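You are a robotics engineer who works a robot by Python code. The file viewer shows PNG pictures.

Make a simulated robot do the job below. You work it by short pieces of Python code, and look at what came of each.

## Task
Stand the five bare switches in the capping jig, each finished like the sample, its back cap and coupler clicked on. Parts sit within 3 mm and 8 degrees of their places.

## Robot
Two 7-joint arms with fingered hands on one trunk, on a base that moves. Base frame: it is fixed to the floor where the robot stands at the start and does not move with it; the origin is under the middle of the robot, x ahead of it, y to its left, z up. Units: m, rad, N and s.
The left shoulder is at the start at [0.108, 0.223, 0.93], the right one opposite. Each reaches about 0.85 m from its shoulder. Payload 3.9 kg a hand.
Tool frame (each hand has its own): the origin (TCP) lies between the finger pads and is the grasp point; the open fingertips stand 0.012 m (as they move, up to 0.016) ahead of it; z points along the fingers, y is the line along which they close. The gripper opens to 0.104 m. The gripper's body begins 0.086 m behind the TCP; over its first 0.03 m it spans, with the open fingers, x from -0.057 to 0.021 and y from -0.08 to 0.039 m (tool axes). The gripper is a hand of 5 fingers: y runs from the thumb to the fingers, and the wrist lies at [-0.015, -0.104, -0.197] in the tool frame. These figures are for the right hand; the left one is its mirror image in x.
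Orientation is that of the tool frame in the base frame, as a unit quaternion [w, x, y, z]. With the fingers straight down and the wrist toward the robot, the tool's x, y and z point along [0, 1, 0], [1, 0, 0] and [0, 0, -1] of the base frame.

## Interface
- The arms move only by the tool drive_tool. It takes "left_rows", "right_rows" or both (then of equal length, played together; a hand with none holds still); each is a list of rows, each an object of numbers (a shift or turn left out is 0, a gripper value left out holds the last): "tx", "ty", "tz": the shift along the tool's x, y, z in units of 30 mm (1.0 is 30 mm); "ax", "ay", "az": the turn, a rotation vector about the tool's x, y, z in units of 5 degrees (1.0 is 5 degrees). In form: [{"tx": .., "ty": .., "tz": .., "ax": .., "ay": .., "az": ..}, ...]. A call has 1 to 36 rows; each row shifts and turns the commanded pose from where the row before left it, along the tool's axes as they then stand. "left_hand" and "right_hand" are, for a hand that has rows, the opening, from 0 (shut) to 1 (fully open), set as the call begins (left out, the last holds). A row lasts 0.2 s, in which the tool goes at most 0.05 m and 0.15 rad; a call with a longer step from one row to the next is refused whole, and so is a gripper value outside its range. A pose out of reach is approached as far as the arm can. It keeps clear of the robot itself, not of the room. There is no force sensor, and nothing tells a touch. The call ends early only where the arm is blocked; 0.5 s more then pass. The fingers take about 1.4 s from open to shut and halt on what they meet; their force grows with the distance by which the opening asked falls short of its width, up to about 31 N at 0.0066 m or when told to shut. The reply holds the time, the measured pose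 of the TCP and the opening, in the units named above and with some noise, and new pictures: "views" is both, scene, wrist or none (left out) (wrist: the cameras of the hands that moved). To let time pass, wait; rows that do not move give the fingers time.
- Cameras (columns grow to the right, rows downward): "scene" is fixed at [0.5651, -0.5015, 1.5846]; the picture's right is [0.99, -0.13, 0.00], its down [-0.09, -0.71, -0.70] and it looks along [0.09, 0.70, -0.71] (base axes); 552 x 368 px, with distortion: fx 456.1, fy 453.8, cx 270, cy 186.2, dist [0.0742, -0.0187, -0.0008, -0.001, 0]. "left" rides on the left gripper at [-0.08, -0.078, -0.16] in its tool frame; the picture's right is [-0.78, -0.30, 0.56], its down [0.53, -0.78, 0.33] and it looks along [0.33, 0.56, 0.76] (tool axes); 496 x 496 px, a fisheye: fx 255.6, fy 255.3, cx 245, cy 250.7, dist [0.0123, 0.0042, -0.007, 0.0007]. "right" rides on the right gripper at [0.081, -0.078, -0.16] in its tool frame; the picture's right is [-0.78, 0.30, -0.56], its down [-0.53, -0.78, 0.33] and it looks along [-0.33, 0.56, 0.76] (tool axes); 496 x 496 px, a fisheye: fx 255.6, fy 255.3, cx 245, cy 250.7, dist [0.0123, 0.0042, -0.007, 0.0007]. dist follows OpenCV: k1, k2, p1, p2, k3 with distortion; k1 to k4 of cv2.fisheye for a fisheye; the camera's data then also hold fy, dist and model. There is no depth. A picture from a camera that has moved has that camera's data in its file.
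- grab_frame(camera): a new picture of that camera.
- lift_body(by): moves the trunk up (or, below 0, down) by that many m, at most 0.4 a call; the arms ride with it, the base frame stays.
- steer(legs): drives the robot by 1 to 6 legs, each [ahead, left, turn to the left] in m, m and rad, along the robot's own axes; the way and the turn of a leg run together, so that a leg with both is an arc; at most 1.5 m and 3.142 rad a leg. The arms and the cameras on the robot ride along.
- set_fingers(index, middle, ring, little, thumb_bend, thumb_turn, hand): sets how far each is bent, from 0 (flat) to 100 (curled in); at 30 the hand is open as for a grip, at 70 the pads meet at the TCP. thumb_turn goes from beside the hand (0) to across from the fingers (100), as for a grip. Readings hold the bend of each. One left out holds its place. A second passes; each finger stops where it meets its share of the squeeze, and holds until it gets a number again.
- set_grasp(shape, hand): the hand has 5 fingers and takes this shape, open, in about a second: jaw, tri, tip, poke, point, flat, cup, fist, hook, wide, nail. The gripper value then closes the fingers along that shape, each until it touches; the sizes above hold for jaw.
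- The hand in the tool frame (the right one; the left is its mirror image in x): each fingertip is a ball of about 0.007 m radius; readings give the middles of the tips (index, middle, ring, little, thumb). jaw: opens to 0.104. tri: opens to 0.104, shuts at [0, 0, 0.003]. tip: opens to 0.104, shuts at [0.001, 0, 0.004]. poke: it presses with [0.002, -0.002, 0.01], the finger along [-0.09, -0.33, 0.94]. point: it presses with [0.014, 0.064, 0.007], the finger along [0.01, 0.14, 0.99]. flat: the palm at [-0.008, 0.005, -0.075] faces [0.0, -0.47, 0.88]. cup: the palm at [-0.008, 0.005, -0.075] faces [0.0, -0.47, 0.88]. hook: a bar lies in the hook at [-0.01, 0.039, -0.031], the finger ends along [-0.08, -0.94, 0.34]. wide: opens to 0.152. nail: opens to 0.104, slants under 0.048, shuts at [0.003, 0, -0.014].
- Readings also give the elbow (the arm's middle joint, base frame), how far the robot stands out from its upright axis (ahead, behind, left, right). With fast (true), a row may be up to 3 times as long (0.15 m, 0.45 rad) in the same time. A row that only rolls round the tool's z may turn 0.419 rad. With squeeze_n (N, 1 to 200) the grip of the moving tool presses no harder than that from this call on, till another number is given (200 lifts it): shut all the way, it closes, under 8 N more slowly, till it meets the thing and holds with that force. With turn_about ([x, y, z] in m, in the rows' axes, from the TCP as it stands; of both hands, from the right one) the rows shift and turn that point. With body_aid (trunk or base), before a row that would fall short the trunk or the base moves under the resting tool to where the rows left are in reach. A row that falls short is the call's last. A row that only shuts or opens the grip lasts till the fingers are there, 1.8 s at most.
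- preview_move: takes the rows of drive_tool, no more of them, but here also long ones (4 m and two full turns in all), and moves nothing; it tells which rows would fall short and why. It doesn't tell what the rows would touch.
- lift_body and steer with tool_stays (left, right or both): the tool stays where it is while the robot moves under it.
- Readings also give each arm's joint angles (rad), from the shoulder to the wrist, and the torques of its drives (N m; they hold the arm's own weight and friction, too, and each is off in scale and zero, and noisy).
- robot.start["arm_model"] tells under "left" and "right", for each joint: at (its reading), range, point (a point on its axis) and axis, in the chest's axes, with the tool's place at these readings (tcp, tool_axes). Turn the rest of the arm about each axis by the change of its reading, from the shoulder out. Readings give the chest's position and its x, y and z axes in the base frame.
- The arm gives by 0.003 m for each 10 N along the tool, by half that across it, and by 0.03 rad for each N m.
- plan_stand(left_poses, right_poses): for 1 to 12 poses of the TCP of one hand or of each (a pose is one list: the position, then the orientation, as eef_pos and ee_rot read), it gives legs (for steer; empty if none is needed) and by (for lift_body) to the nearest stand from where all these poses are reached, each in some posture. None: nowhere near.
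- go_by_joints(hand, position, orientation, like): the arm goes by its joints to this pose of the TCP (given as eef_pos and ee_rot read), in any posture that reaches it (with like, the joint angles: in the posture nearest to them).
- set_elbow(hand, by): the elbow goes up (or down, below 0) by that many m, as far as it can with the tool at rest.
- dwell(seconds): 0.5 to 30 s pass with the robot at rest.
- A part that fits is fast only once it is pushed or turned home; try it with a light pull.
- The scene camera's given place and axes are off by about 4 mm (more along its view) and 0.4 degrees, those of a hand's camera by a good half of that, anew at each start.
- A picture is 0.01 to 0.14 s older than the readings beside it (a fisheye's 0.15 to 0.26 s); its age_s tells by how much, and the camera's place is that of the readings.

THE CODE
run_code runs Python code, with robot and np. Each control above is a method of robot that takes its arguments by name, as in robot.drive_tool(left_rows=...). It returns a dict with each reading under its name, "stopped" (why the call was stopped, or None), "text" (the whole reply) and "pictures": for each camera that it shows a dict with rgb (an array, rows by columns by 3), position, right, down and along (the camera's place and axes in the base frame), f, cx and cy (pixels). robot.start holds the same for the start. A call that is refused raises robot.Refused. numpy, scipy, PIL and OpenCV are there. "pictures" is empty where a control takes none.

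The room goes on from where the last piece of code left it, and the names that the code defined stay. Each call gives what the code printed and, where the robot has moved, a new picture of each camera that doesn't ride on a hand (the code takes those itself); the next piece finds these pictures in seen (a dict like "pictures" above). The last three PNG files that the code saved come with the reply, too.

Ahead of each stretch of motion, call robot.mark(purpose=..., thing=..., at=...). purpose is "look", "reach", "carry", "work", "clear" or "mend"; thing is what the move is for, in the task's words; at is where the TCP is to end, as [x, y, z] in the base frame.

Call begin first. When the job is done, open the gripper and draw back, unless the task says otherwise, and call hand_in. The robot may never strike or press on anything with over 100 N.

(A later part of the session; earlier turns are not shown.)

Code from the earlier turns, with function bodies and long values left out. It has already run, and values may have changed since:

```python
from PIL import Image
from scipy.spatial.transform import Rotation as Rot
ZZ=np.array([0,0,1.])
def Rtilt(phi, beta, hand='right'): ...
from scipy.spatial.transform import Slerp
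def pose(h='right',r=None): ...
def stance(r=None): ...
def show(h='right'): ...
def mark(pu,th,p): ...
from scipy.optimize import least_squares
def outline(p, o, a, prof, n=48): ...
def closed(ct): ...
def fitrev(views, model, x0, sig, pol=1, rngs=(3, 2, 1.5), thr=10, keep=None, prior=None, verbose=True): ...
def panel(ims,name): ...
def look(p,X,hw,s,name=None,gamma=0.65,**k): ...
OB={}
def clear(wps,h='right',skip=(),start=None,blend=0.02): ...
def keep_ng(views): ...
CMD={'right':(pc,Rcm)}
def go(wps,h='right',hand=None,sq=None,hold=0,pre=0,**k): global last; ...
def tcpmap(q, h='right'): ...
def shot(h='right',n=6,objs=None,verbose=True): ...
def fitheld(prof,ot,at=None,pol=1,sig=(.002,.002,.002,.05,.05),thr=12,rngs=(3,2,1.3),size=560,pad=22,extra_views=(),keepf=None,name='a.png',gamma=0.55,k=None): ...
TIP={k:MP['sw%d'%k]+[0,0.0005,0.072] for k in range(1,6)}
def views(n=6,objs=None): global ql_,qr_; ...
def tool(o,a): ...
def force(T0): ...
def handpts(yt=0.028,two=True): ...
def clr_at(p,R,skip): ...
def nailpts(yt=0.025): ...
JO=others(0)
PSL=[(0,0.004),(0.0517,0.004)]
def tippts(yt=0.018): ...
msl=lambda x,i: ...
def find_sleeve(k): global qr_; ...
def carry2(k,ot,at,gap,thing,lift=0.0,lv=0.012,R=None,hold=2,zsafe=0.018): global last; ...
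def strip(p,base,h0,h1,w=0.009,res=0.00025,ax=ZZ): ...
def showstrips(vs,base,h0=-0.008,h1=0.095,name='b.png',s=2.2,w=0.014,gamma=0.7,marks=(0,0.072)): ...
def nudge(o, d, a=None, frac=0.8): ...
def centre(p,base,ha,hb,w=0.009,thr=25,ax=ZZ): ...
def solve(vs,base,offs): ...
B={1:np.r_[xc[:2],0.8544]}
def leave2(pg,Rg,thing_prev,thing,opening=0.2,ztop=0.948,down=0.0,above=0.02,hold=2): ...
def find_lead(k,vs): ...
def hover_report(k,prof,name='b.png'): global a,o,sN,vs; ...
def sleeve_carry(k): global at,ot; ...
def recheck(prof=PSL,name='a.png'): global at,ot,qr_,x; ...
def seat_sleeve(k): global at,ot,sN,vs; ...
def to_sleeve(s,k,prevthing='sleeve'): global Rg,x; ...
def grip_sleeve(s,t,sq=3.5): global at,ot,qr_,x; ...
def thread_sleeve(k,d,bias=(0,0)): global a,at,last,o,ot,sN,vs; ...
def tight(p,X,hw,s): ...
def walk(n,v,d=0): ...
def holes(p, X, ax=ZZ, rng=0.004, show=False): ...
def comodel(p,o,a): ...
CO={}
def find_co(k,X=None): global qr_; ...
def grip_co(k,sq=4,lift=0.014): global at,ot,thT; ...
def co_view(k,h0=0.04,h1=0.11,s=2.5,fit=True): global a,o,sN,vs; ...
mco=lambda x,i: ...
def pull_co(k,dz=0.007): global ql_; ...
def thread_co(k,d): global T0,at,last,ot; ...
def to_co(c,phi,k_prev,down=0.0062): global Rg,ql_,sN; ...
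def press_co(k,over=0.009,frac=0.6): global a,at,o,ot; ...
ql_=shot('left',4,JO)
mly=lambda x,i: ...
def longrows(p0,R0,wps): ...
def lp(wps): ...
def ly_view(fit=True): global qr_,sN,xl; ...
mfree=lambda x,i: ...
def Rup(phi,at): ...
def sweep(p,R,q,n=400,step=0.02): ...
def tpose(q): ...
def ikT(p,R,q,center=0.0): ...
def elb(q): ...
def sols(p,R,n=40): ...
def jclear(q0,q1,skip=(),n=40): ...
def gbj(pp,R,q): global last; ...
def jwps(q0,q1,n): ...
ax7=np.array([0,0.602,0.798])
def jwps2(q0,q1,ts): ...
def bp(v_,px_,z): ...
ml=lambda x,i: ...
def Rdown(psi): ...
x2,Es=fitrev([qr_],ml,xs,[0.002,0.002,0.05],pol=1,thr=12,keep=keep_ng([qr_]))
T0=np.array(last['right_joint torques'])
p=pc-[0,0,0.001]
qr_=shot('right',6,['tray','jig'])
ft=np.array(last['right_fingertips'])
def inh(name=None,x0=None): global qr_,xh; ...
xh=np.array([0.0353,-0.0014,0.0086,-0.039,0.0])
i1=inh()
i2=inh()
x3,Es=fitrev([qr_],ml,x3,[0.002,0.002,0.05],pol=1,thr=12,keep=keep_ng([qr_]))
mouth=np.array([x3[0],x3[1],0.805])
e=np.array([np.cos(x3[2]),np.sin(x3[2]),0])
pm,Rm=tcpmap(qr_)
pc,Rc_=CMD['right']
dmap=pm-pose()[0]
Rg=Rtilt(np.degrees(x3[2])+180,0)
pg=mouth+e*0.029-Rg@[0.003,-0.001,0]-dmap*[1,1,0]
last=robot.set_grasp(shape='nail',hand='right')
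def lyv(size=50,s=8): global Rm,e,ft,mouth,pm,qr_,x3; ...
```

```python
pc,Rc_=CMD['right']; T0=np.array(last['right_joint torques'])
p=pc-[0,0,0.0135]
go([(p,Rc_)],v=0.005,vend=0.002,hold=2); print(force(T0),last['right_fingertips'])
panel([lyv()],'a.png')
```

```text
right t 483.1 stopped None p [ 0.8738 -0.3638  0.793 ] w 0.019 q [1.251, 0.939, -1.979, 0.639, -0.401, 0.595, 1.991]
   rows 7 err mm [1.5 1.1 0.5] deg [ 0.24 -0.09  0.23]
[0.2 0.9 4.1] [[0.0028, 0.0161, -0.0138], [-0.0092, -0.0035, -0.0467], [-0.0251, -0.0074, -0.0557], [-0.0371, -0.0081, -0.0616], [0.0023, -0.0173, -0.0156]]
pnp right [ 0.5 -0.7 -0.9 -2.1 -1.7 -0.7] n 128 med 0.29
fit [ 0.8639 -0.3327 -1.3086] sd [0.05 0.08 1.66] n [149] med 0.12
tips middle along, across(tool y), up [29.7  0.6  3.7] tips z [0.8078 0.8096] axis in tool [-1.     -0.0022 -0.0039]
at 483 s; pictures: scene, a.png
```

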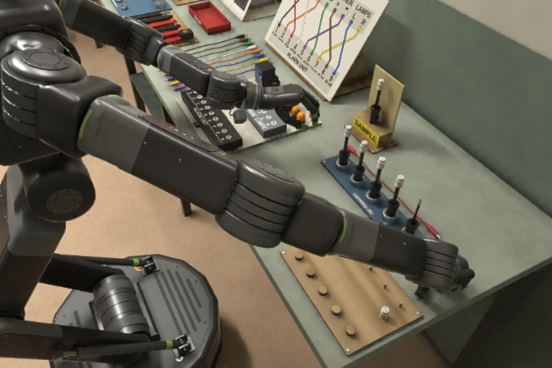

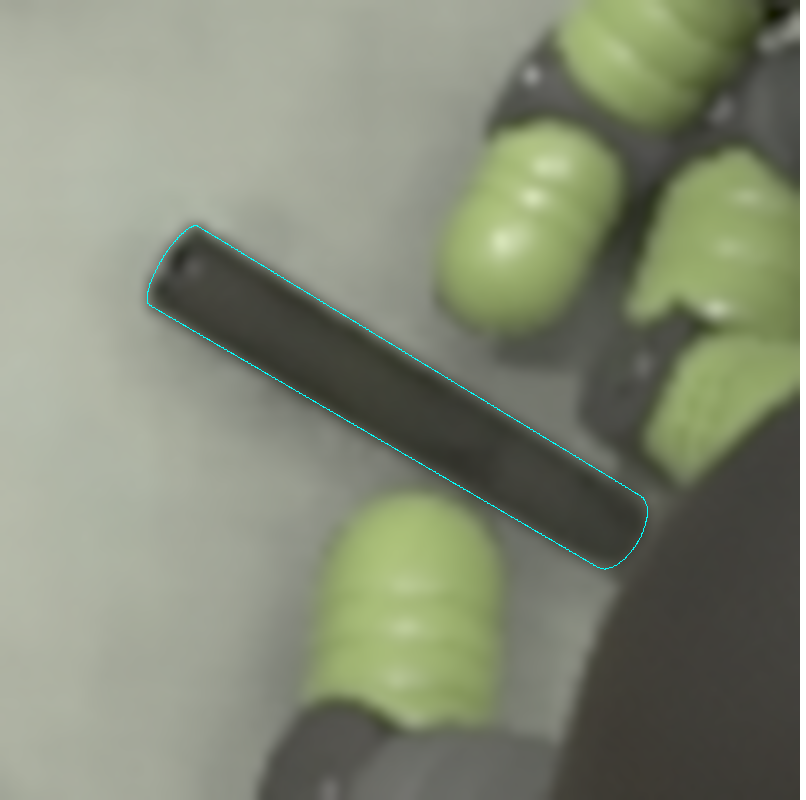

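```python
pc,Rc_=CMD['right']; p=pc-[0,0,0.0008]
go([(p,Rc_)],hand=0.0,sq=5,hold=4); print(force(T0),last['right_fingertips'])
i0=lyv(45,6); o_=Rm.T@(mouth-pm); a_=Rm.T@e; xh=np.array([*o_,a_[1],a_[2]]); print(xh)
go([(p+[0,0,0.016],Rc_)],v=0.008,hold=2); print(last['t'],last['right_fingertips']); i1=inh()
go([],hold=6); print(last['t'],last['right_fingertips']); i2=inh()
panel([i0,i1.resize((540,540)),i2.resize((540,540))],'a.png')
```

```text
right t 484.6 stopped None p [ 0.8736 -0.3637  0.7914] w 0.006 q [1.248, 0.935, -1.977, 0.634, -0.4, 0.597, 1.99]
   rows 5 err mm [ 1.3  1.1 -0.3] deg [0.41 0.06 0.18]
[2.2 0.2 3.1] [[0.0039, 0.0079, -0.0152], [-0.0094, -0.0044, -0.0511], [-0.0253, -0.0069, -0.0595], [-0.0362, -0.0074, -0.0655], [0.0033, -0.0103, -0.0155]]
pnp right [ 1.  -1.1 -1.  -1.  -0.7 -0.9] n 129 med 0.27
fit [ 0.8633 -0.3327 -1.2771] sd [0.06 0.09 2.34] n [107] med 0.17
tips middle along, across(tool y), up [29.   0.3  3.4] tips z [0.8082 0.8085] axis in tool [-0.9995  0.0299 -0.0069]
[ 0.0326 -0.0023 -0.0118  0.0299 -0.0069]
right t 486.0 stopped None p [ 0.8733 -0.3645  0.8068] w 0.0037 q [1.309, 0.972, -2.018, 0.707, -0.442, 0.583, 2.04]
   rows 6 err mm [ 1.   0.3 -0.9] deg [0.25 0.23 0.33]
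486.0 [[0.0037, 0.0073, -0.0136], [-0.009, -0.0032, -0.0572], [-0.0255, -0.0036, -0.064], [-0.0366, -0.0061, -0.0694], [0.0035, -0.011, -0.015]]
fit [ 0.0322 -0.0023 -0.0079  0.0305 -0.0605] sd [0.1  0.09 0.21 1.24 4.09] n [101] med 0.13
right t 487.3 stopped None p [ 0.8734 -0.3645  0.8069] w 0.0037 q [1.309, 0.972, -2.018, 0.707, -0.442, 0.583, 2.039]
   rows 6 err mm [ 1.1  0.4 -0.8] deg [0.25 0.07 0.33]
487.3 [[0.0037, 0.0073, -0.0136], [-0.009, -0.0032, -0.0572], [-0.0255, -0.0036, -0.064], [-0.0366, -0.0061, -0.0694], [0.0035, -0.011, -0.015]]
fit [ 0.0322 -0.0023 -0.0078  0.0309 -0.0612] sd [0.09 0.09 0.2  1.07 4.55] n [101] med 0.11
at 487 s; pictures: scene, a.png
```

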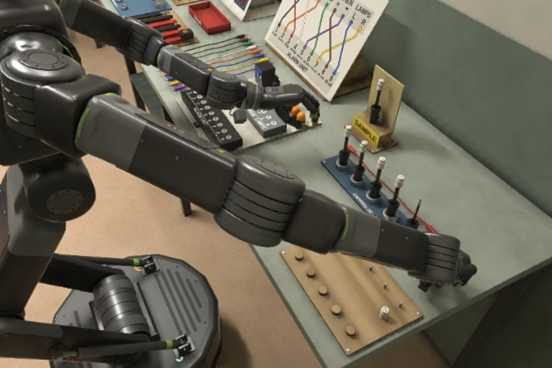

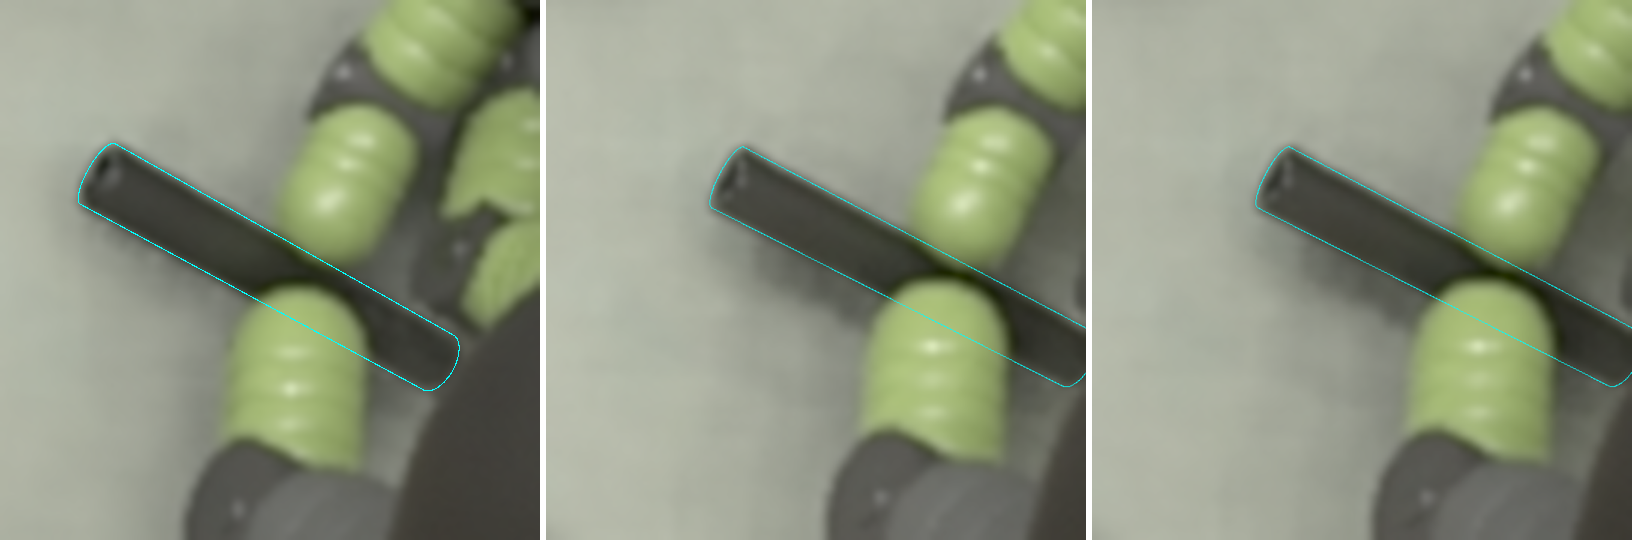

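```python
ot=xh[:3].copy(); at=np.array([-1,xh[3],xh[4]]); at/=np.linalg.norm(at); print(ot,at)
HP=np.r_[nailpts(0.01),[[-0.015,-0.045,-0.12,0.042],[-0.015,-0.065,-0.146,0.042],[-0.015,-0.084,-0.171,0.042],[-0.015,-0.104,-0.197,0.06],[0.081,-0.078,-0.16,0.022],[*ot,0.004],[*(ot+at*0.05),0.004],[-0.05,0.01,-0.06,0.012],[-0.045,-0.01,-0.1,0.016]]]
def Rdn(psi,at):
    R=Rdown(psi); return Rot.from_rotvec(np.cross(R@at,ZZ)).as_matrix()@R
R5=Rdn(-8,at); ph=TIP[5]+[0,0,0.005]-R5@ot; pc,Rc_=CMD['right']
Rmid=Slerp([0,1],Rot.from_matrix([Rc_,R5]))([0.05,0.5,0.95]).as_matrix()
WA=[(pc+[-0.012,0.015,0.035],Rmid[0]),(np.array([0.85,-0.305,0.925]),Rmid[1])]
WB=[(ph+[-0.015,-0.012,0.012],Rmid[2]),(ph,R5)]
print(ph,clear(WA),clear(WB,start=WA[-1]),clr_at(ph-[0,0,0.042],R5,('w5',))); print(lp(WA+WB+[(ph-[0,0,0.042],R5)]))
mark('carry','sleeve',ph)
go(WA,v=0.015,w=0.08,hold=2); print(last['right_fingertips'])
views(5); pm,Rm=tcpmap(qr_)
panel([inh(),look(ql_,pm+Rm@(ot+at*0.026),45,8)],'a.png')
```

```text
[ 0.0322 -0.0023 -0.0078] [-0.9977  0.0308 -0.0611]
[ 0.917  -0.2552  0.9631] {'table': 11, 'w5': 39, 'pin5': 39, 'pin4': 49, 'sw5': 57} {'w5': 0, 'w4': 27, 'pin3': 62, 'pin4': 62, 'co5': 65} {'w4': 11, 'table': 26, 'sw5': 27, 'pin3': 32, 'pin4': 33}
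every row is in reach
right t 490.9 stopped None p [ 0.8508 -0.3064  0.9246] w 0.0028 q [0.757, 1.433, -1.189, 1.616, -0.956, -0.009, 1.59]
   rows 16 err mm [ 0.8 -1.4 -0.4] deg [ 0.46 -0.03 -0.02]
[[0.0037, 0.0073, -0.0136], [-0.0086, -0.0026, -0.057], [-0.0255, -0.0036, -0.064], [-0.0366, -0.0061, -0.0694], [0.0032, -0.0113, -0.0141]]
pnp right [ 0.1 -0.4 -0.2 -0.8 -0.4 -0.1] n 173 med 0.18
pnp left [-0.9  0.3  0.  -1.  -0.7  0.8] n 103 med 0.1
fit [ 0.0323 -0.0023 -0.0075  0.0311 -0.0716] sd [0.1  0.1  0.23 0.98 4.22] n [120] med 0.18
at 491 s; pictures: scene, a.png
```

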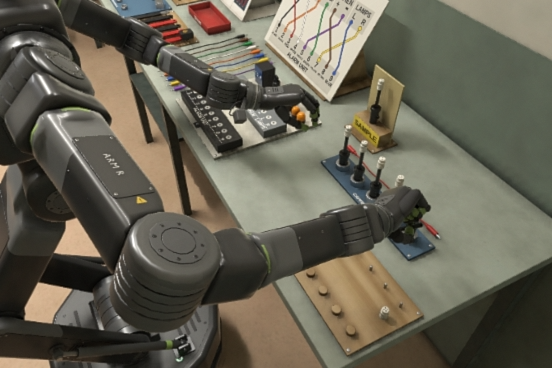

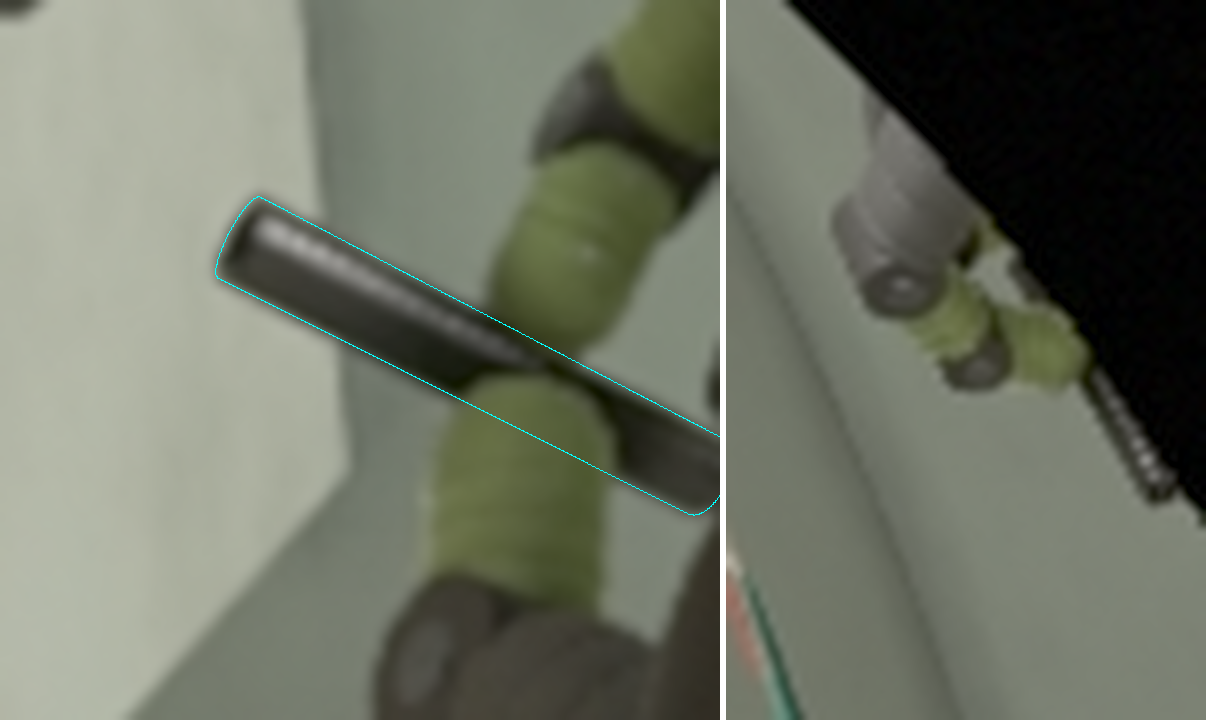

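```python
ot=xh[:3].copy(); at=np.array([-1,xh[3],xh[4]]); at/=np.linalg.norm(at)
c,C=stance(); qa=np.array(last['right_joint angles'])
for psi in (-8,-3,2):
    R5=Rdn(psi,at); ph=TIP[5]+[0,0,0.005]-R5@ot; pp=ph+[-0.006,-0.004,0.008]
    qd,err=ikT(pp,R5,np.array([0.55,1.2,-0.9,1.4,0.2,0.6,-0.6])); cl,path=jclear(qa,qd)
    print(psi,qd.round(2),err,cl,clr_at(ph-[0,0,0.035],R5,('w5',)))
    print('   down',ikT(ph-[0,0,0.04],R5,qd)[0].round(2))
print(path[::4].round(3))
R5=Rdn(-3,at); ph=TIP[5]+[0,0,0.005]-R5@ot; pp=ph+[-0.006,-0.004,0.008]; qd,err=ikT(pp,R5,np.array([0.55,1.2,-0.9,1.4,0.2,0.6,-0.6]))
wts=np.r_[0.3,0.7,np.ones(18),0.7,0.4,0.2]; ts=np.cumsum(wts)/wts.sum(); w=jwps2(qa,qd,ts); rows=longrows(*CMD['right'],w); pe,Re=w[-1]
print(max(np.linalg.norm([r['tx'],r['ty'],r['tz']])*0.03 for r in rows),max(np.linalg.norm([r['ax'],r['ay'],r['az']])*np.radians(5) for r in rows))
for ang in (-1.8,-1.3,1.3,1.8): print(ang,lp(w+[(pe+[-0.03,0,0.06],Re),(pe+[-0.03,0,0.06],Re@Rot.from_rotvec(ax7*ang).as_matrix())])[:130])
```

```text
-8 [ 0.51  1.19 -0.83  1.36  0.32  0.51 -0.62] 1.2729062662302616e-08 {'w5': 6, 'w4': 26, 'sw5': 47, 'co5': 70, 'sw4': 70} {'w4': 12, 'table': 34, 'sw5': 35, 'pin3': 37, 'pin4': 38}
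   down [ 0.5   1.08 -0.85  1.22  0.29  0.58 -0.67]
-3 [ 0.59  1.19 -0.91  1.28  0.22  0.64 -0.51] 1.6612641133162082e-08 {'w5': 6, 'w4': 29, 'sw5': 45, 'co5': 61, 'pin4': 68} {'w4': 15, 'pin4': 31, 'co5': 34, 'table': 34, 'sw5': 35}
   down [ 0.57  1.07 -0.92  1.13  0.2   0.71 -0.57]
2 [ 0.66  1.17 -0.97  1.18  0.13  0.78 -0.43] 2.7783511950275463e-08 {'w5': 6, 'w4': 31, 'sw5': 43, 'co5': 54, 'pin4': 65} {'w4': 18, 'co5': 23, 'pin4': 25, 'table': 34, 'sw5': 35}
   down [ 0.64  1.05 -0.98  1.02  0.13  0.85 -0.49]
[[ 0.849 -0.309  0.925  0.401 -0.576  0.713]
 [ 0.852 -0.308  0.914  0.46  -0.497  0.736]
 [ 0.855 -0.305  0.907  0.507 -0.415  0.756]
 [ 0.859 -0.299  0.902  0.534 -0.334  0.777]
 [ 0.865 -0.291  0.901  0.538 -0.255  0.803]
 [ 0.872 -0.282  0.904  0.513 -0.183  0.838]
 [ 0.88  -0.273  0.911  0.459 -0.121  0.88 ]
 [ 0.888 -0.265  0.922  0.373 -0.073  0.925]
 [ 0.897 -0.259  0.937  0.258 -0.038  0.965]
 [ 0.905 -0.257  0.955  0.118 -0.014  0.993]]
0.009365262219592031 0.06800266951168746
-1.8 every row is in reach
-1.3 every row is in reach
1.3 every row is in reach
1.8 every row is in reach
at 491 s; pictures: scene
```

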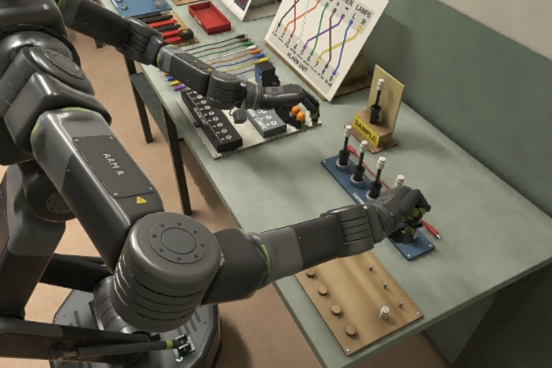

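```python
p0,R0=tpose(qa); pc,Rc_=CMD['right']; w=[]
for t in ts:
    qi=qa+(qd-qa)*t; pd_=p0+(pp-p0)*np.array([t**1.3,t**1.1,1-(1-t)**2])+[0,0,0.012*np.sin(np.pi*t)]
    s_=least_squares(lambda y:np.r_[(tpose(np.r_[y,qi[4:]])[0]-pd_)*300,y-qi[:4]],qi[:4]); p,R=tpose(np.r_[s_.x,qi[4:]])
    dR=Rot.from_rotvec(Rot.from_matrix(Rc_@R0.T).as_rotvec()*(1-t)).as_matrix(); w.append((p+(pc-p0)*(1-t),dR@R))
rows=longrows(*CMD['right'],w); pe,Re=w[-1]
print(max(np.linalg.norm([r['tx'],r['ty'],r['tz']])*0.03 for r in rows),max(np.linalg.norm([r['ax'],r['ay'],r['az']])*np.radians(5) for r in rows),clear(w,blend=0))
okk=True
for ang in (-1.8,1.8): t_=lp(w+[(pe+[-0.03,0,0.06],Re),(pe+[-0.03,0,0.06],Re@Rot.from_rotvec(ax7*ang).as_matrix())])[:130]; print(t_); okk&=t_.startswith('every')
if okk and min(clear(w,blend=0).values())>=5:
    last=robot.drive_tool(right_rows=rows+[{'tx':0.0}]*2); CMD['right']=(pe,Re); show(); print(last['stopped'],last['right_fingertips'],(pose()[0]-pe)*1000)
    views(6,JO); pm,Rm=tcpmap(qr_); print(pm+Rm@ot-TIP[5], Rm@at)
    panel([Image.fromarray(np.clip(qr_['rgb'],0,255).astype(np.uint8)).resize((744,744)),Image.fromarray(np.clip(ql_['rgb'],0,255).astype(np.uint8)).resize((744,744))],'a.png')
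```

```text
0.006559992116905917 0.054086950978853285 {'w5': 9, 'w4': 39, 'co5': 61, 'pin4': 68, 'pin3': 76}
every row is in reach
every row is in reach
right t 495.9 stopped None p [ 0.9107 -0.258   0.9717] w 0.003 q [0.262, 0.901, -0.141, 1.271, -0.67, 0.733, 0.044]
None [[0.0037, 0.0073, -0.0136], [-0.0086, -0.0026, -0.057], [-0.0255, -0.0036, -0.064], [-0.0366, -0.0061, -0.0694], [0.0029, -0.0113, -0.0155]] [-0.3055  0.3237  0.5296]
pnp right [-0.3  0.4  0.9  3.2 -6.3  0.2] n 85 med 0.19
pnp left [-0.9  0.3  0.1 -0.9 -0.8  0.8] n 103 med 0.09
[-0.0052 -0.0034  0.0125] [ 0.0106 -0.0016  0.9999]
at 496 s; pictures: scene, a.png
```

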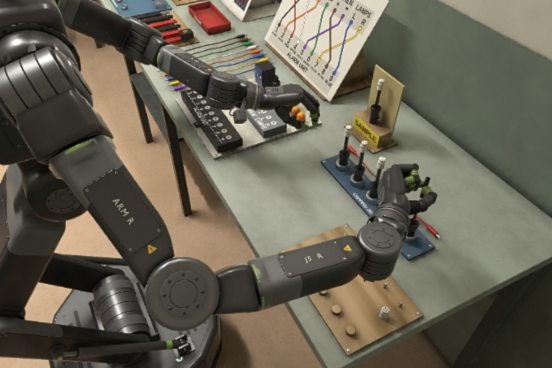

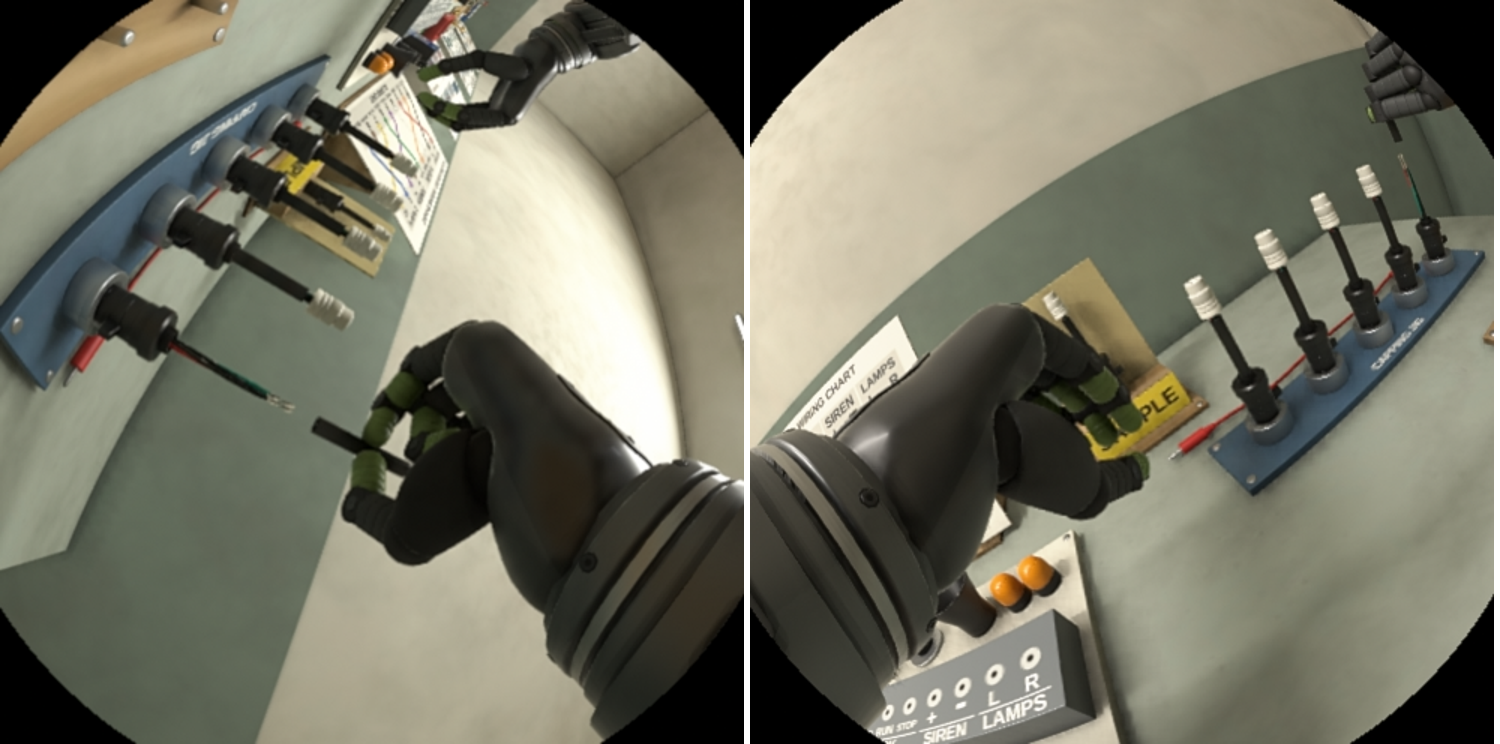

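```python
views(10,JO); o,a=fitheld(PSL,ot,at,k=5,pad=40,size=520,keepf=lambda i,E,X,H:H<0.022)
ims=showstrips([qr_,ql_],B[5],h0=0.0,h1=0.115,s=2.0,w=0.016)
```

```text
pnp right [-0.4  0.3  0.6  3.  -4.5 -0.6] n 82 med 0.13
pnp left [-0.9  0.3  0.1 -1.  -0.7  0.6] n 101 med 0.09
fit [ 0.9037 -0.2582  0.9393 -0.0321 -0.0151] sd [ 0.14  0.08  0.09 11.23  5.97] n [78, 36] med 0.08
in tool [ 0.032  -0.0018 -0.0055] [-0.9937  0.0154 -0.1113] tilt deg [-1.8 -0.9] ('to tip mm', array([-3.5, -3.1, 12.8]))
at 496 s; pictures: a.png, b.png
```

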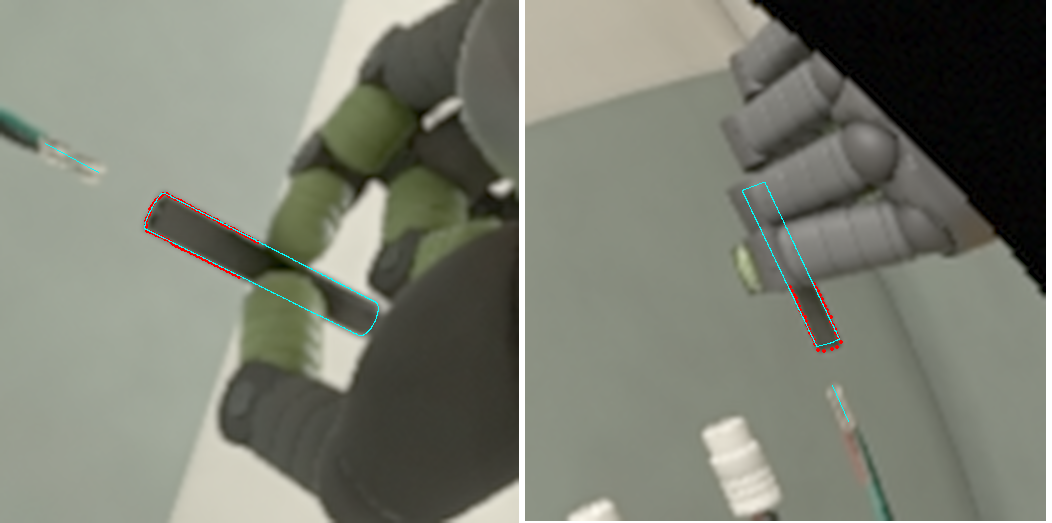

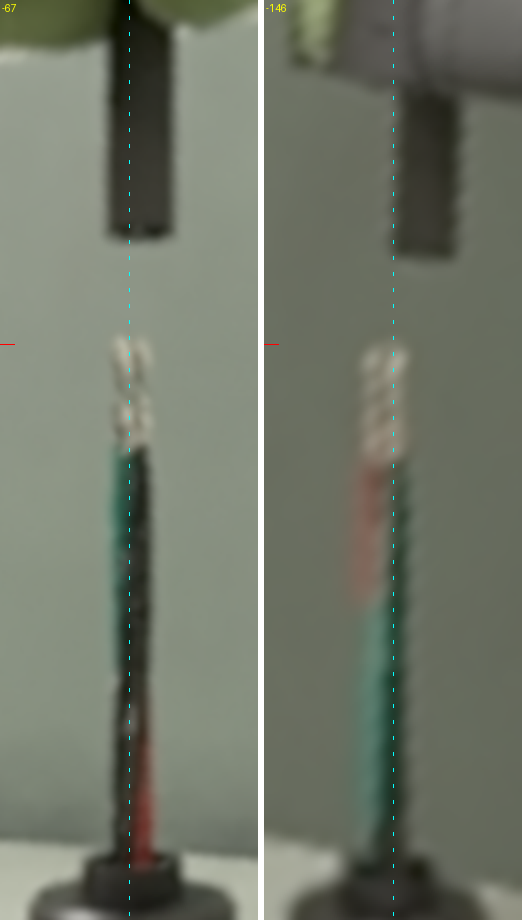

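```python
def offs5(hb):
    vs=[qr_,ql_]; out=[]
    for v_ in vs:
        s_=centre(v_,B[5],hb+0.002,hb+0.009,w=0.012)[0]; l_=centre(v_,B[5],0.05,0.058,w=0.007)[0]; t_=centre(v_,B[5],0.062,0.070,w=0.007)[0]; print('  part',s_.round(2),'lead',l_.round(2),'tip',t_.round(2)); out.append(s_[0]-(l_[0]+t_[0])/2)
    return solve(vs,B[5],out)
d=offs5(o[2]-0.8544)
p,R=nudge(o,np.r_[-d,-0.0078],a,0.7); ot,at=tool(o,a)
mark('carry','sleeve',p); go([(p,R)],v=0.004,hold=2); print(last['right_fingertips'])
views(10,JO); o,a=fitheld(PSL,ot,at,k=5,pad=40,size=420,keepf=lambda i,E,X,H:H<0.022); d=offs5(o[2]-0.8544)
ims=showstrips([qr_,ql_],B[5],h0=0.04,h1=0.11,s=3.0,w=0.012)
```

```text
part [1.5 8.5] lead [0.5  4.75] tip [0.25 4.25]
  part [4.25 8.  ] lead [-1.12  7.  ] tip [-1.12  5.5 ]
offset mm [-4.45 -3.02] res [-0. -0.]
right t 497.2 stopped None p [ 0.9162 -0.2549  0.9628] w 0.003 q [0.288, 0.892, -0.173, 1.25, -0.688, 0.728, 0.049]
   rows 6 err mm [ 0.1  0.1 -0.4] deg [ 0.19 -0.05  0.15]
[[0.0037, 0.0073, -0.0136], [-0.0086, -0.0026, -0.057], [-0.0255, -0.0036, -0.064], [-0.0366, -0.0061, -0.0694], [0.0029, -0.0113, -0.0155]]
pnp right [ -0.1  -0.2   5.    2.1 -24.4  -1.1] n 88 med 0.15
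pnp left [-0.8  0.2  0.1 -1.  -0.6  0.8] n 102 med 0.09
fit [ 0.9117 -0.2548  0.9284  0.008   0.0068] sd [ 0.52  0.21  0.12 13.19  6.51] n [78, 3] med 0.06
in tool [ 0.0324 -0.0025 -0.007 ] [-0.9944  0.0185 -0.1038] tilt deg [0.5 0.4] ('to tip mm', array([4.6, 0.3, 2. ]))
  part [1.25 8.  ] lead [0.88 4.5 ] tip [0.63 4.5 ]
  part [-0.75  8.25] lead [-0.87  5.75] tip [-1.12  5.5 ]
offset mm [ 0.05 -0.52] res [-0. -0.]
at 497 s; pictures: scene, a.png, b.png
```

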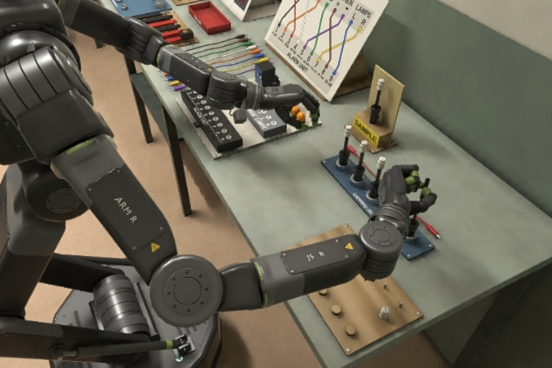

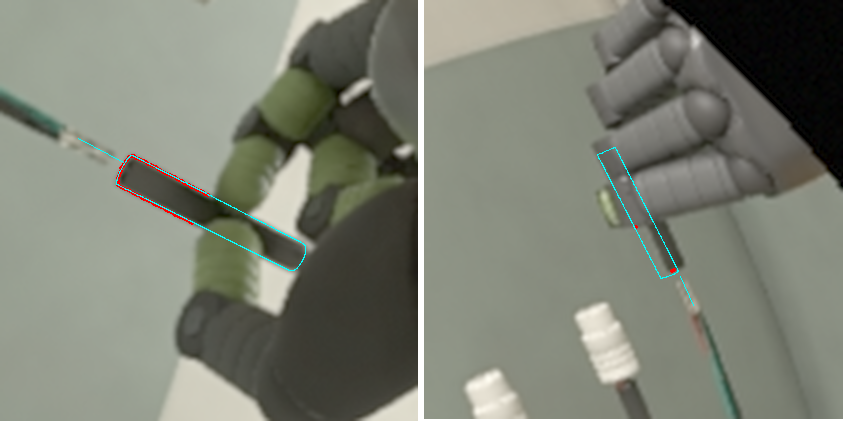

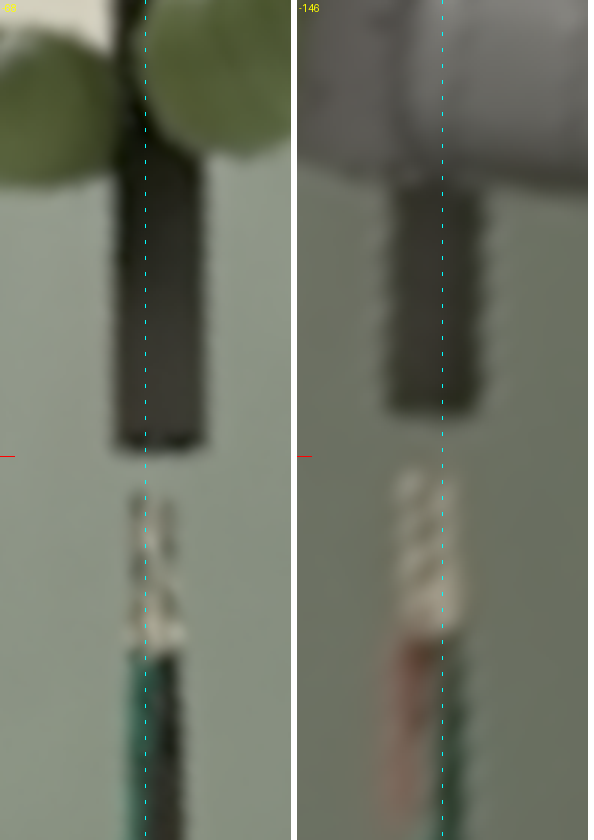

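```python
pc,Rc_=CMD['right']; p=pc+[0,0.0004,-0.009]
go([(pc+[0,0.0004,-0.002],Rc_),(p,Rc_)],v=0.002,blend=0.0005,hold=2); print(last['right_fingertips'])
qr_=shot('right',8,None); ql_=shot('left',8,JO)
ims=showstrips([qr_,ql_],B[5],h0=0.04,h1=0.11,s=3.0,w=0.012)
for v_ in (qr_,ql_): print(centre(v_,B[5],0.071,0.078,w=0.012)[0],centre(v_,B[5],0.05,0.058,w=0.007)[0])
```

```text
right t 498.9 stopped None p [ 0.9172 -0.254   0.9541] w 0.003 q [0.29, 0.876, -0.175, 1.229, -0.688, 0.738, 0.028]
   rows 8 err mm [ 1.1  0.6 -0.1] deg [ 0.18 -0.05 -0.01]
[[0.0037, 0.0073, -0.0136], [-0.0086, -0.0026, -0.057], [-0.0255, -0.0036, -0.064], [-0.0366, -0.0061, -0.0694], [0.0029, -0.0113, -0.0155]]
pnp left [-0.8  0.2  0.1 -1.1 -0.6  0.8] n 102 med 0.1
[-0.125  8.25 ] [0.25 4.75]
[-1.75  8.25] [-1.25  5.25]
at 499 s; pictures: scene, b.png
```

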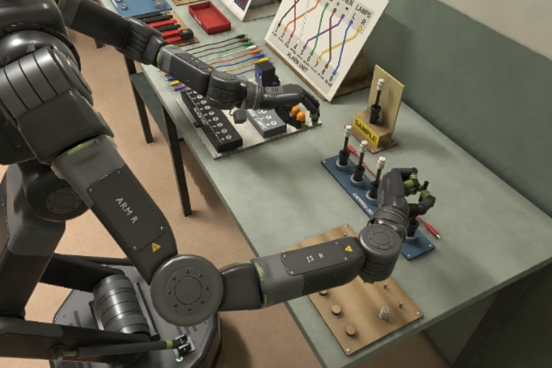

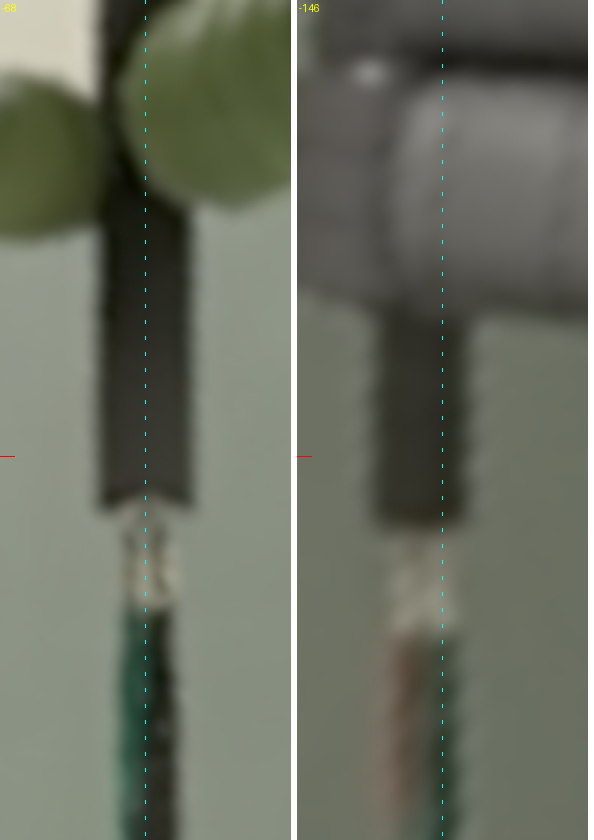

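```python
pc,Rc_=CMD['right']; p=pc+[-0.0005,-0.0004,-0.037]
print(clear([(p,Rc_)],skip=('w5',)),lp([(p,Rc_)]))
mark('carry','sleeve',p)
go([(pc+[-0.0005,-0.0004,-0.006],Rc_),(p,Rc_)],v=0.006,blend=0.001,hold=2); print(last['right_fingertips'])
qr_=shot('right',8,None); ql_=shot('left',8,JO)
ims=showstrips([qr_,ql_],B[5],h0=-0.01,h1=0.095,s=2.0,w=0.016)
for v_ in (qr_,ql_): print(centre(v_,B[5],0.034,0.042,w=0.012)[0],centre(v_,B[5],0.018,0.027,w=0.007)[0])
```

```text
{'w4': 15, 'sw5': 24, 'table': 28, 'pin4': 28, 'co5': 30} every row is in reach
right t 501.0 stopped None p [ 0.9162 -0.2541  0.9169] w 0.003 q [0.298, 0.805, -0.169, 1.121, -0.684, 0.798, -0.072]
   rows 10 err mm [ 0.6  0.8 -0.3] deg [ 0.19 -0.05  0.15]
[[0.0037, 0.0073, -0.0136], [-0.0086, -0.0026, -0.057], [-0.0255, -0.0036, -0.064], [-0.0366, -0.0061, -0.0694], [0.0029, -0.0113, -0.0155]]
pnp left [-0.8  0.3  0.1 -0.9 -0.8  0.8] n 103 med 0.08
[-0.125  8.25 ] [0.   4.75]
[-0.875  8.   ] [-0.375  4.75 ]
at 501 s; pictures: scene, b.png
```

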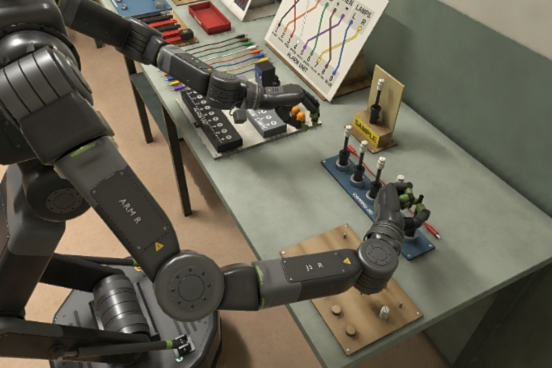

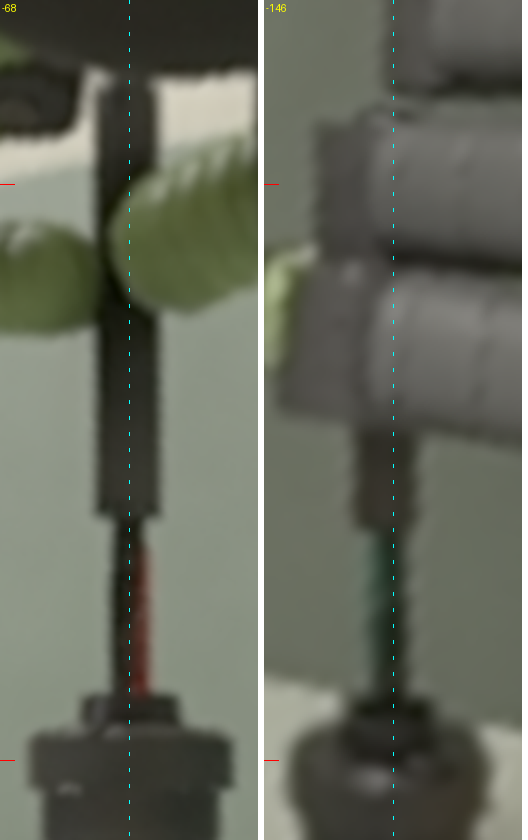

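```python
pc,Rc_=CMD['right']; mark('clear','sleeve',pc+[-0.02,-0.01,0.05])
go([],hand=0.17,hold=4); print(last['right_fingertips'])
qr_=shot('right',8,None); ql_=shot('left',8,JO)
ims=showstrips([qr_,ql_],B[5],h0=-0.01,h1=0.095,s=2.0,w=0.02,marks=(0,0.0077,0.0517,0.072))
```

```text
right t 502.8 stopped None p [ 0.9163 -0.2543  0.9171] w 0.0171 q [0.298, 0.805, -0.169, 1.121, -0.684, 0.798, -0.07]
   rows 4 err mm [ 0.6  0.7 -0.1] deg [ 0.18 -0.05 -0.01]
[[0.0031, 0.0163, -0.013], [-0.0078, -0.0039, -0.0473], [-0.0256, -0.007, -0.0566], [-0.036, -0.0077, -0.0615], [0.0033, -0.0173, -0.0152]]
pnp left [-0.8  0.2  0.1 -1.1 -0.8  0.7] n 102 med 0.1
at 503 s; pictures: scene, b.png
```

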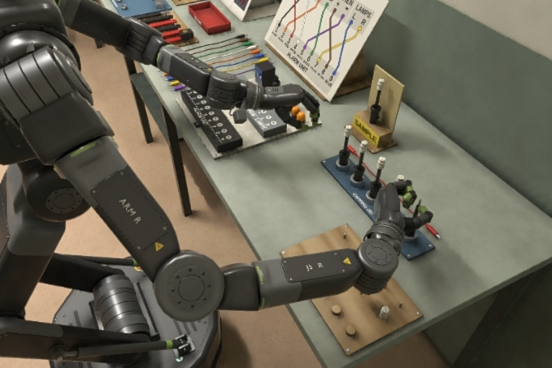

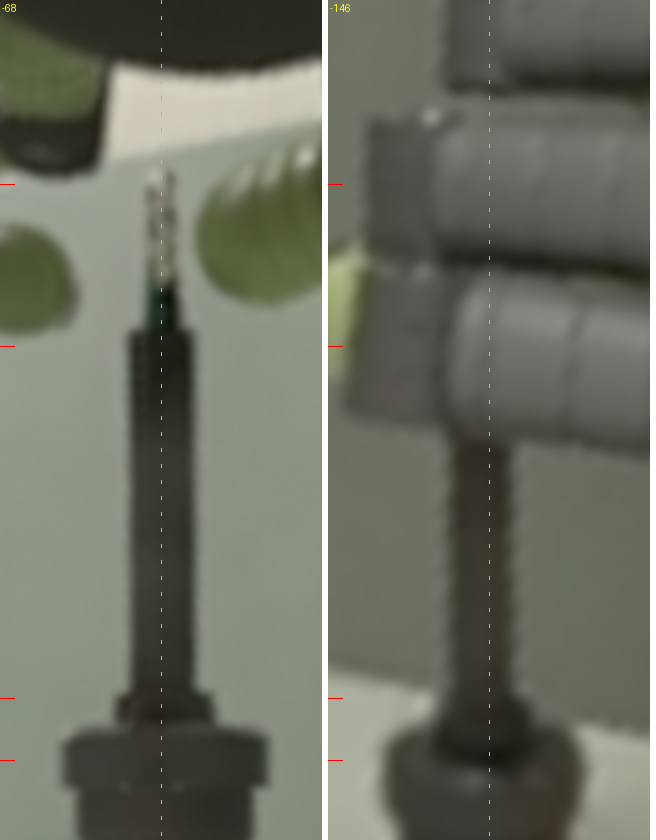

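```python
sN=shot('scene',24); print(holes(sN,CO[5][0],rng=0.002))
OB['w5']=(B[5][0],B[5][1],0.004,0.927)
HP=np.r_[nailpts(0.017),[[-0.015,-0.045,-0.12,0.042],[-0.015,-0.065,-0.146,0.042],[-0.015,-0.084,-0.171,0.042],[-0.015,-0.104,-0.197,0.06],[0.081,-0.078,-0.16,0.022],[-0.05,0.01,-0.06,0.012],[-0.045,-0.01,-0.1,0.016]]]
pc,Rc_=CMD['right']
for phi in (110,125,135):
    Rg=Rtilt(phi,0); pg=np.r_[CO[5][0][:2],0.8272]-Rg[:,1]*0.001-[0.0005,-0.0003,0]
    Rm_=Slerp([0,1],Rot.from_matrix([Rc_,Rg]))([0.1,0.6]).as_matrix()
    W=[(pc+[-0.002,0,0.028],Rc_),(pc+[-0.04,-0.02,0.045],Rm_[0]),(np.array([0.80,-0.335,0.925]),Rm_[1]),(pg+[0,0,0.04],Rg)]
    print(phi,clear(W,blend=0.008),lp(W+[(pg,Rg)]))
    for pp_ in (110,125,140,150): print('    place',pp_,lp(W+[(pg,Rg),(pg+[0,0,0.06],Rg),(TIP[5]+[0,0,0.03],Rtilt(pp_,0)),(TIP[5]-[0,0,0.005],Rtilt(pp_,0))])[:100])
look(sN,CO[5][0],14,28).save('a.png')
```

```text
(array([ 0.7476, -0.3788,  0.8294]), np.float64(63.57529987937438), np.float64(0.003723226473446575), np.float64(-28.84592088036686))
110 {'w5': 5, 'w4': 9, 'table': 28, 'pin4': 28, 'co5': 31} every row is in reach
    place 110 every row is in reach
    place 125 every row is in reach
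    place 140 every row is in reach
    place 150 every row is in reach
125 {'w5': 5, 'w4': 9, 'table': 28, 'pin4': 28, 'co5': 31} every row is in reach
    place 110 every row is in reach
    place 125 every row is in reach
    place 140 every row is in reach
    place 150 every row is in reach
135 {'w5': 5, 'w4': 9, 'table': 28, 'pin4': 28, 'co5': 31} every row is in reach
    place 110 every row is in reach
    place 125 every row is in reach
    place 140 every row is in reach
    place 150 every row is in reach
at 503 s; pictures: scene, a.png
```

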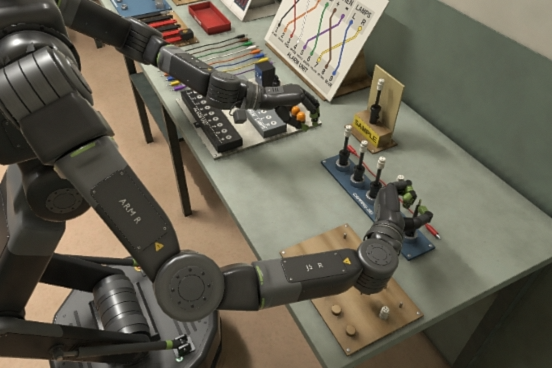

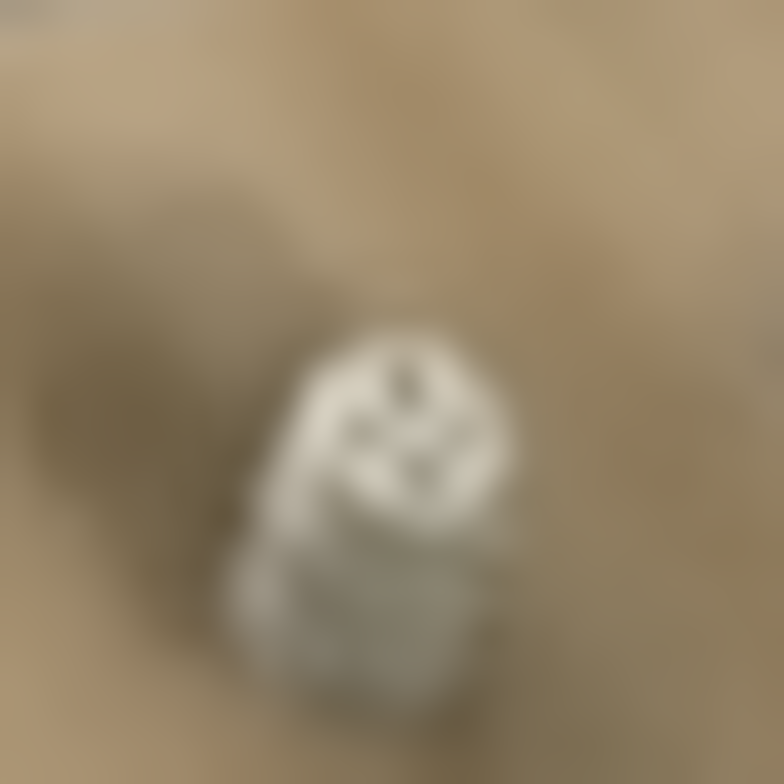

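```python
Rg=Rtilt(142,0); pg=np.r_[CO[5][0][:2],0.8272]-Rg[:,1]*0.001-[0.0005,-0.0003,0]
Rm_=Slerp([0,1],Rot.from_matrix([Rc_,Rg]))([0.08,0.6]).as_matrix()
W=[(pc+[-0.002,0,0.03],Rc_),(pc+[-0.04,-0.02,0.047],Rm_[0]),(np.array([0.80,-0.335,0.925]),Rm_[1]),(pg+[0,0,0.04],Rg)]
t_=lp(W+[(pg,Rg),(pg+[0,0,0.06],Rg),(TIP[5]+[0,0,0.03],Rtilt(123,0)),(TIP[5]-[0,0,0.005],Rtilt(123,0))]); print(t_,clear(W[1:],start=W[0],blend=0.008))
assert t_.startswith('every')
mark('reach','coupler',pg)
go(W,v=0.03,w=0.12,blend=0.008); print(last['right_joint angles'])
last=robot.set_grasp(shape='tri',hand='right'); HP=handpts(0.02)
go([(pg+[0,0,0.018],Rg)],hand=0.25,v=0.008,pre=1,hold=2)
X,th,t,im=find_co(5); CO[5]=(X,th)
ql_=shot('left',6,JO); sN=shot('scene',8)
panel([im]+showstrips([ql_,sN],B[5],h0=-0.045,h1=0.09,s=1.1,name=None,marks=(0,0.0517,0.072),w=0.025),'b.png')
```

```text
every row is in reach {'w4': 15, 'w5': 17, 'co5': 44, 'pin4': 51, 'table': 58}
right t 506.6 stopped None p [ 0.7465 -0.3786  0.8656] w 0.0172 q [0.621, 1.239, -0.703, 0.972, -1.1, 1.227, 1.686]
   rows 16 err mm [-0.   0.4 -1.6] deg [ 0.37  0.19 -0.04]
[0.621, 1.239, -0.703, 0.972, -1.1, 1.227, 1.686]
right t 510.5 stopped None p [ 0.7463 -0.3792  0.8445] w 0.0268 q [0.609, 1.201, -0.71, 0.92, -1.101, 1.21, 1.642]
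   rows 7 err mm [-0.2 -0.2 -0.7] deg [ 0.21  0.14 -0.04]
pnp right [ 1.  -0.4 -0.   1.4 -0.3  0.5] n 188 med 0.13
map-cmd [0.7 0.2 0. ] top [ 0.7476 -0.3787  0.8294] 60 3.22 -78 in tool [-0.0004  0.0003  0.0158] [[0.0088, 0.0202, 0.0047], [-0.0091, 0.0205, 0.005], [-0.0249, -0.0072, -0.0552], [-0.036, -0.0077, -0.0615], [-0.0004, -0.0207, 0.0035]]
pnp left [-0.9  0.2  0.1 -0.9 -0.6  0.9] n 102 med 0.09
at 511 s; pictures: scene, b.png
```

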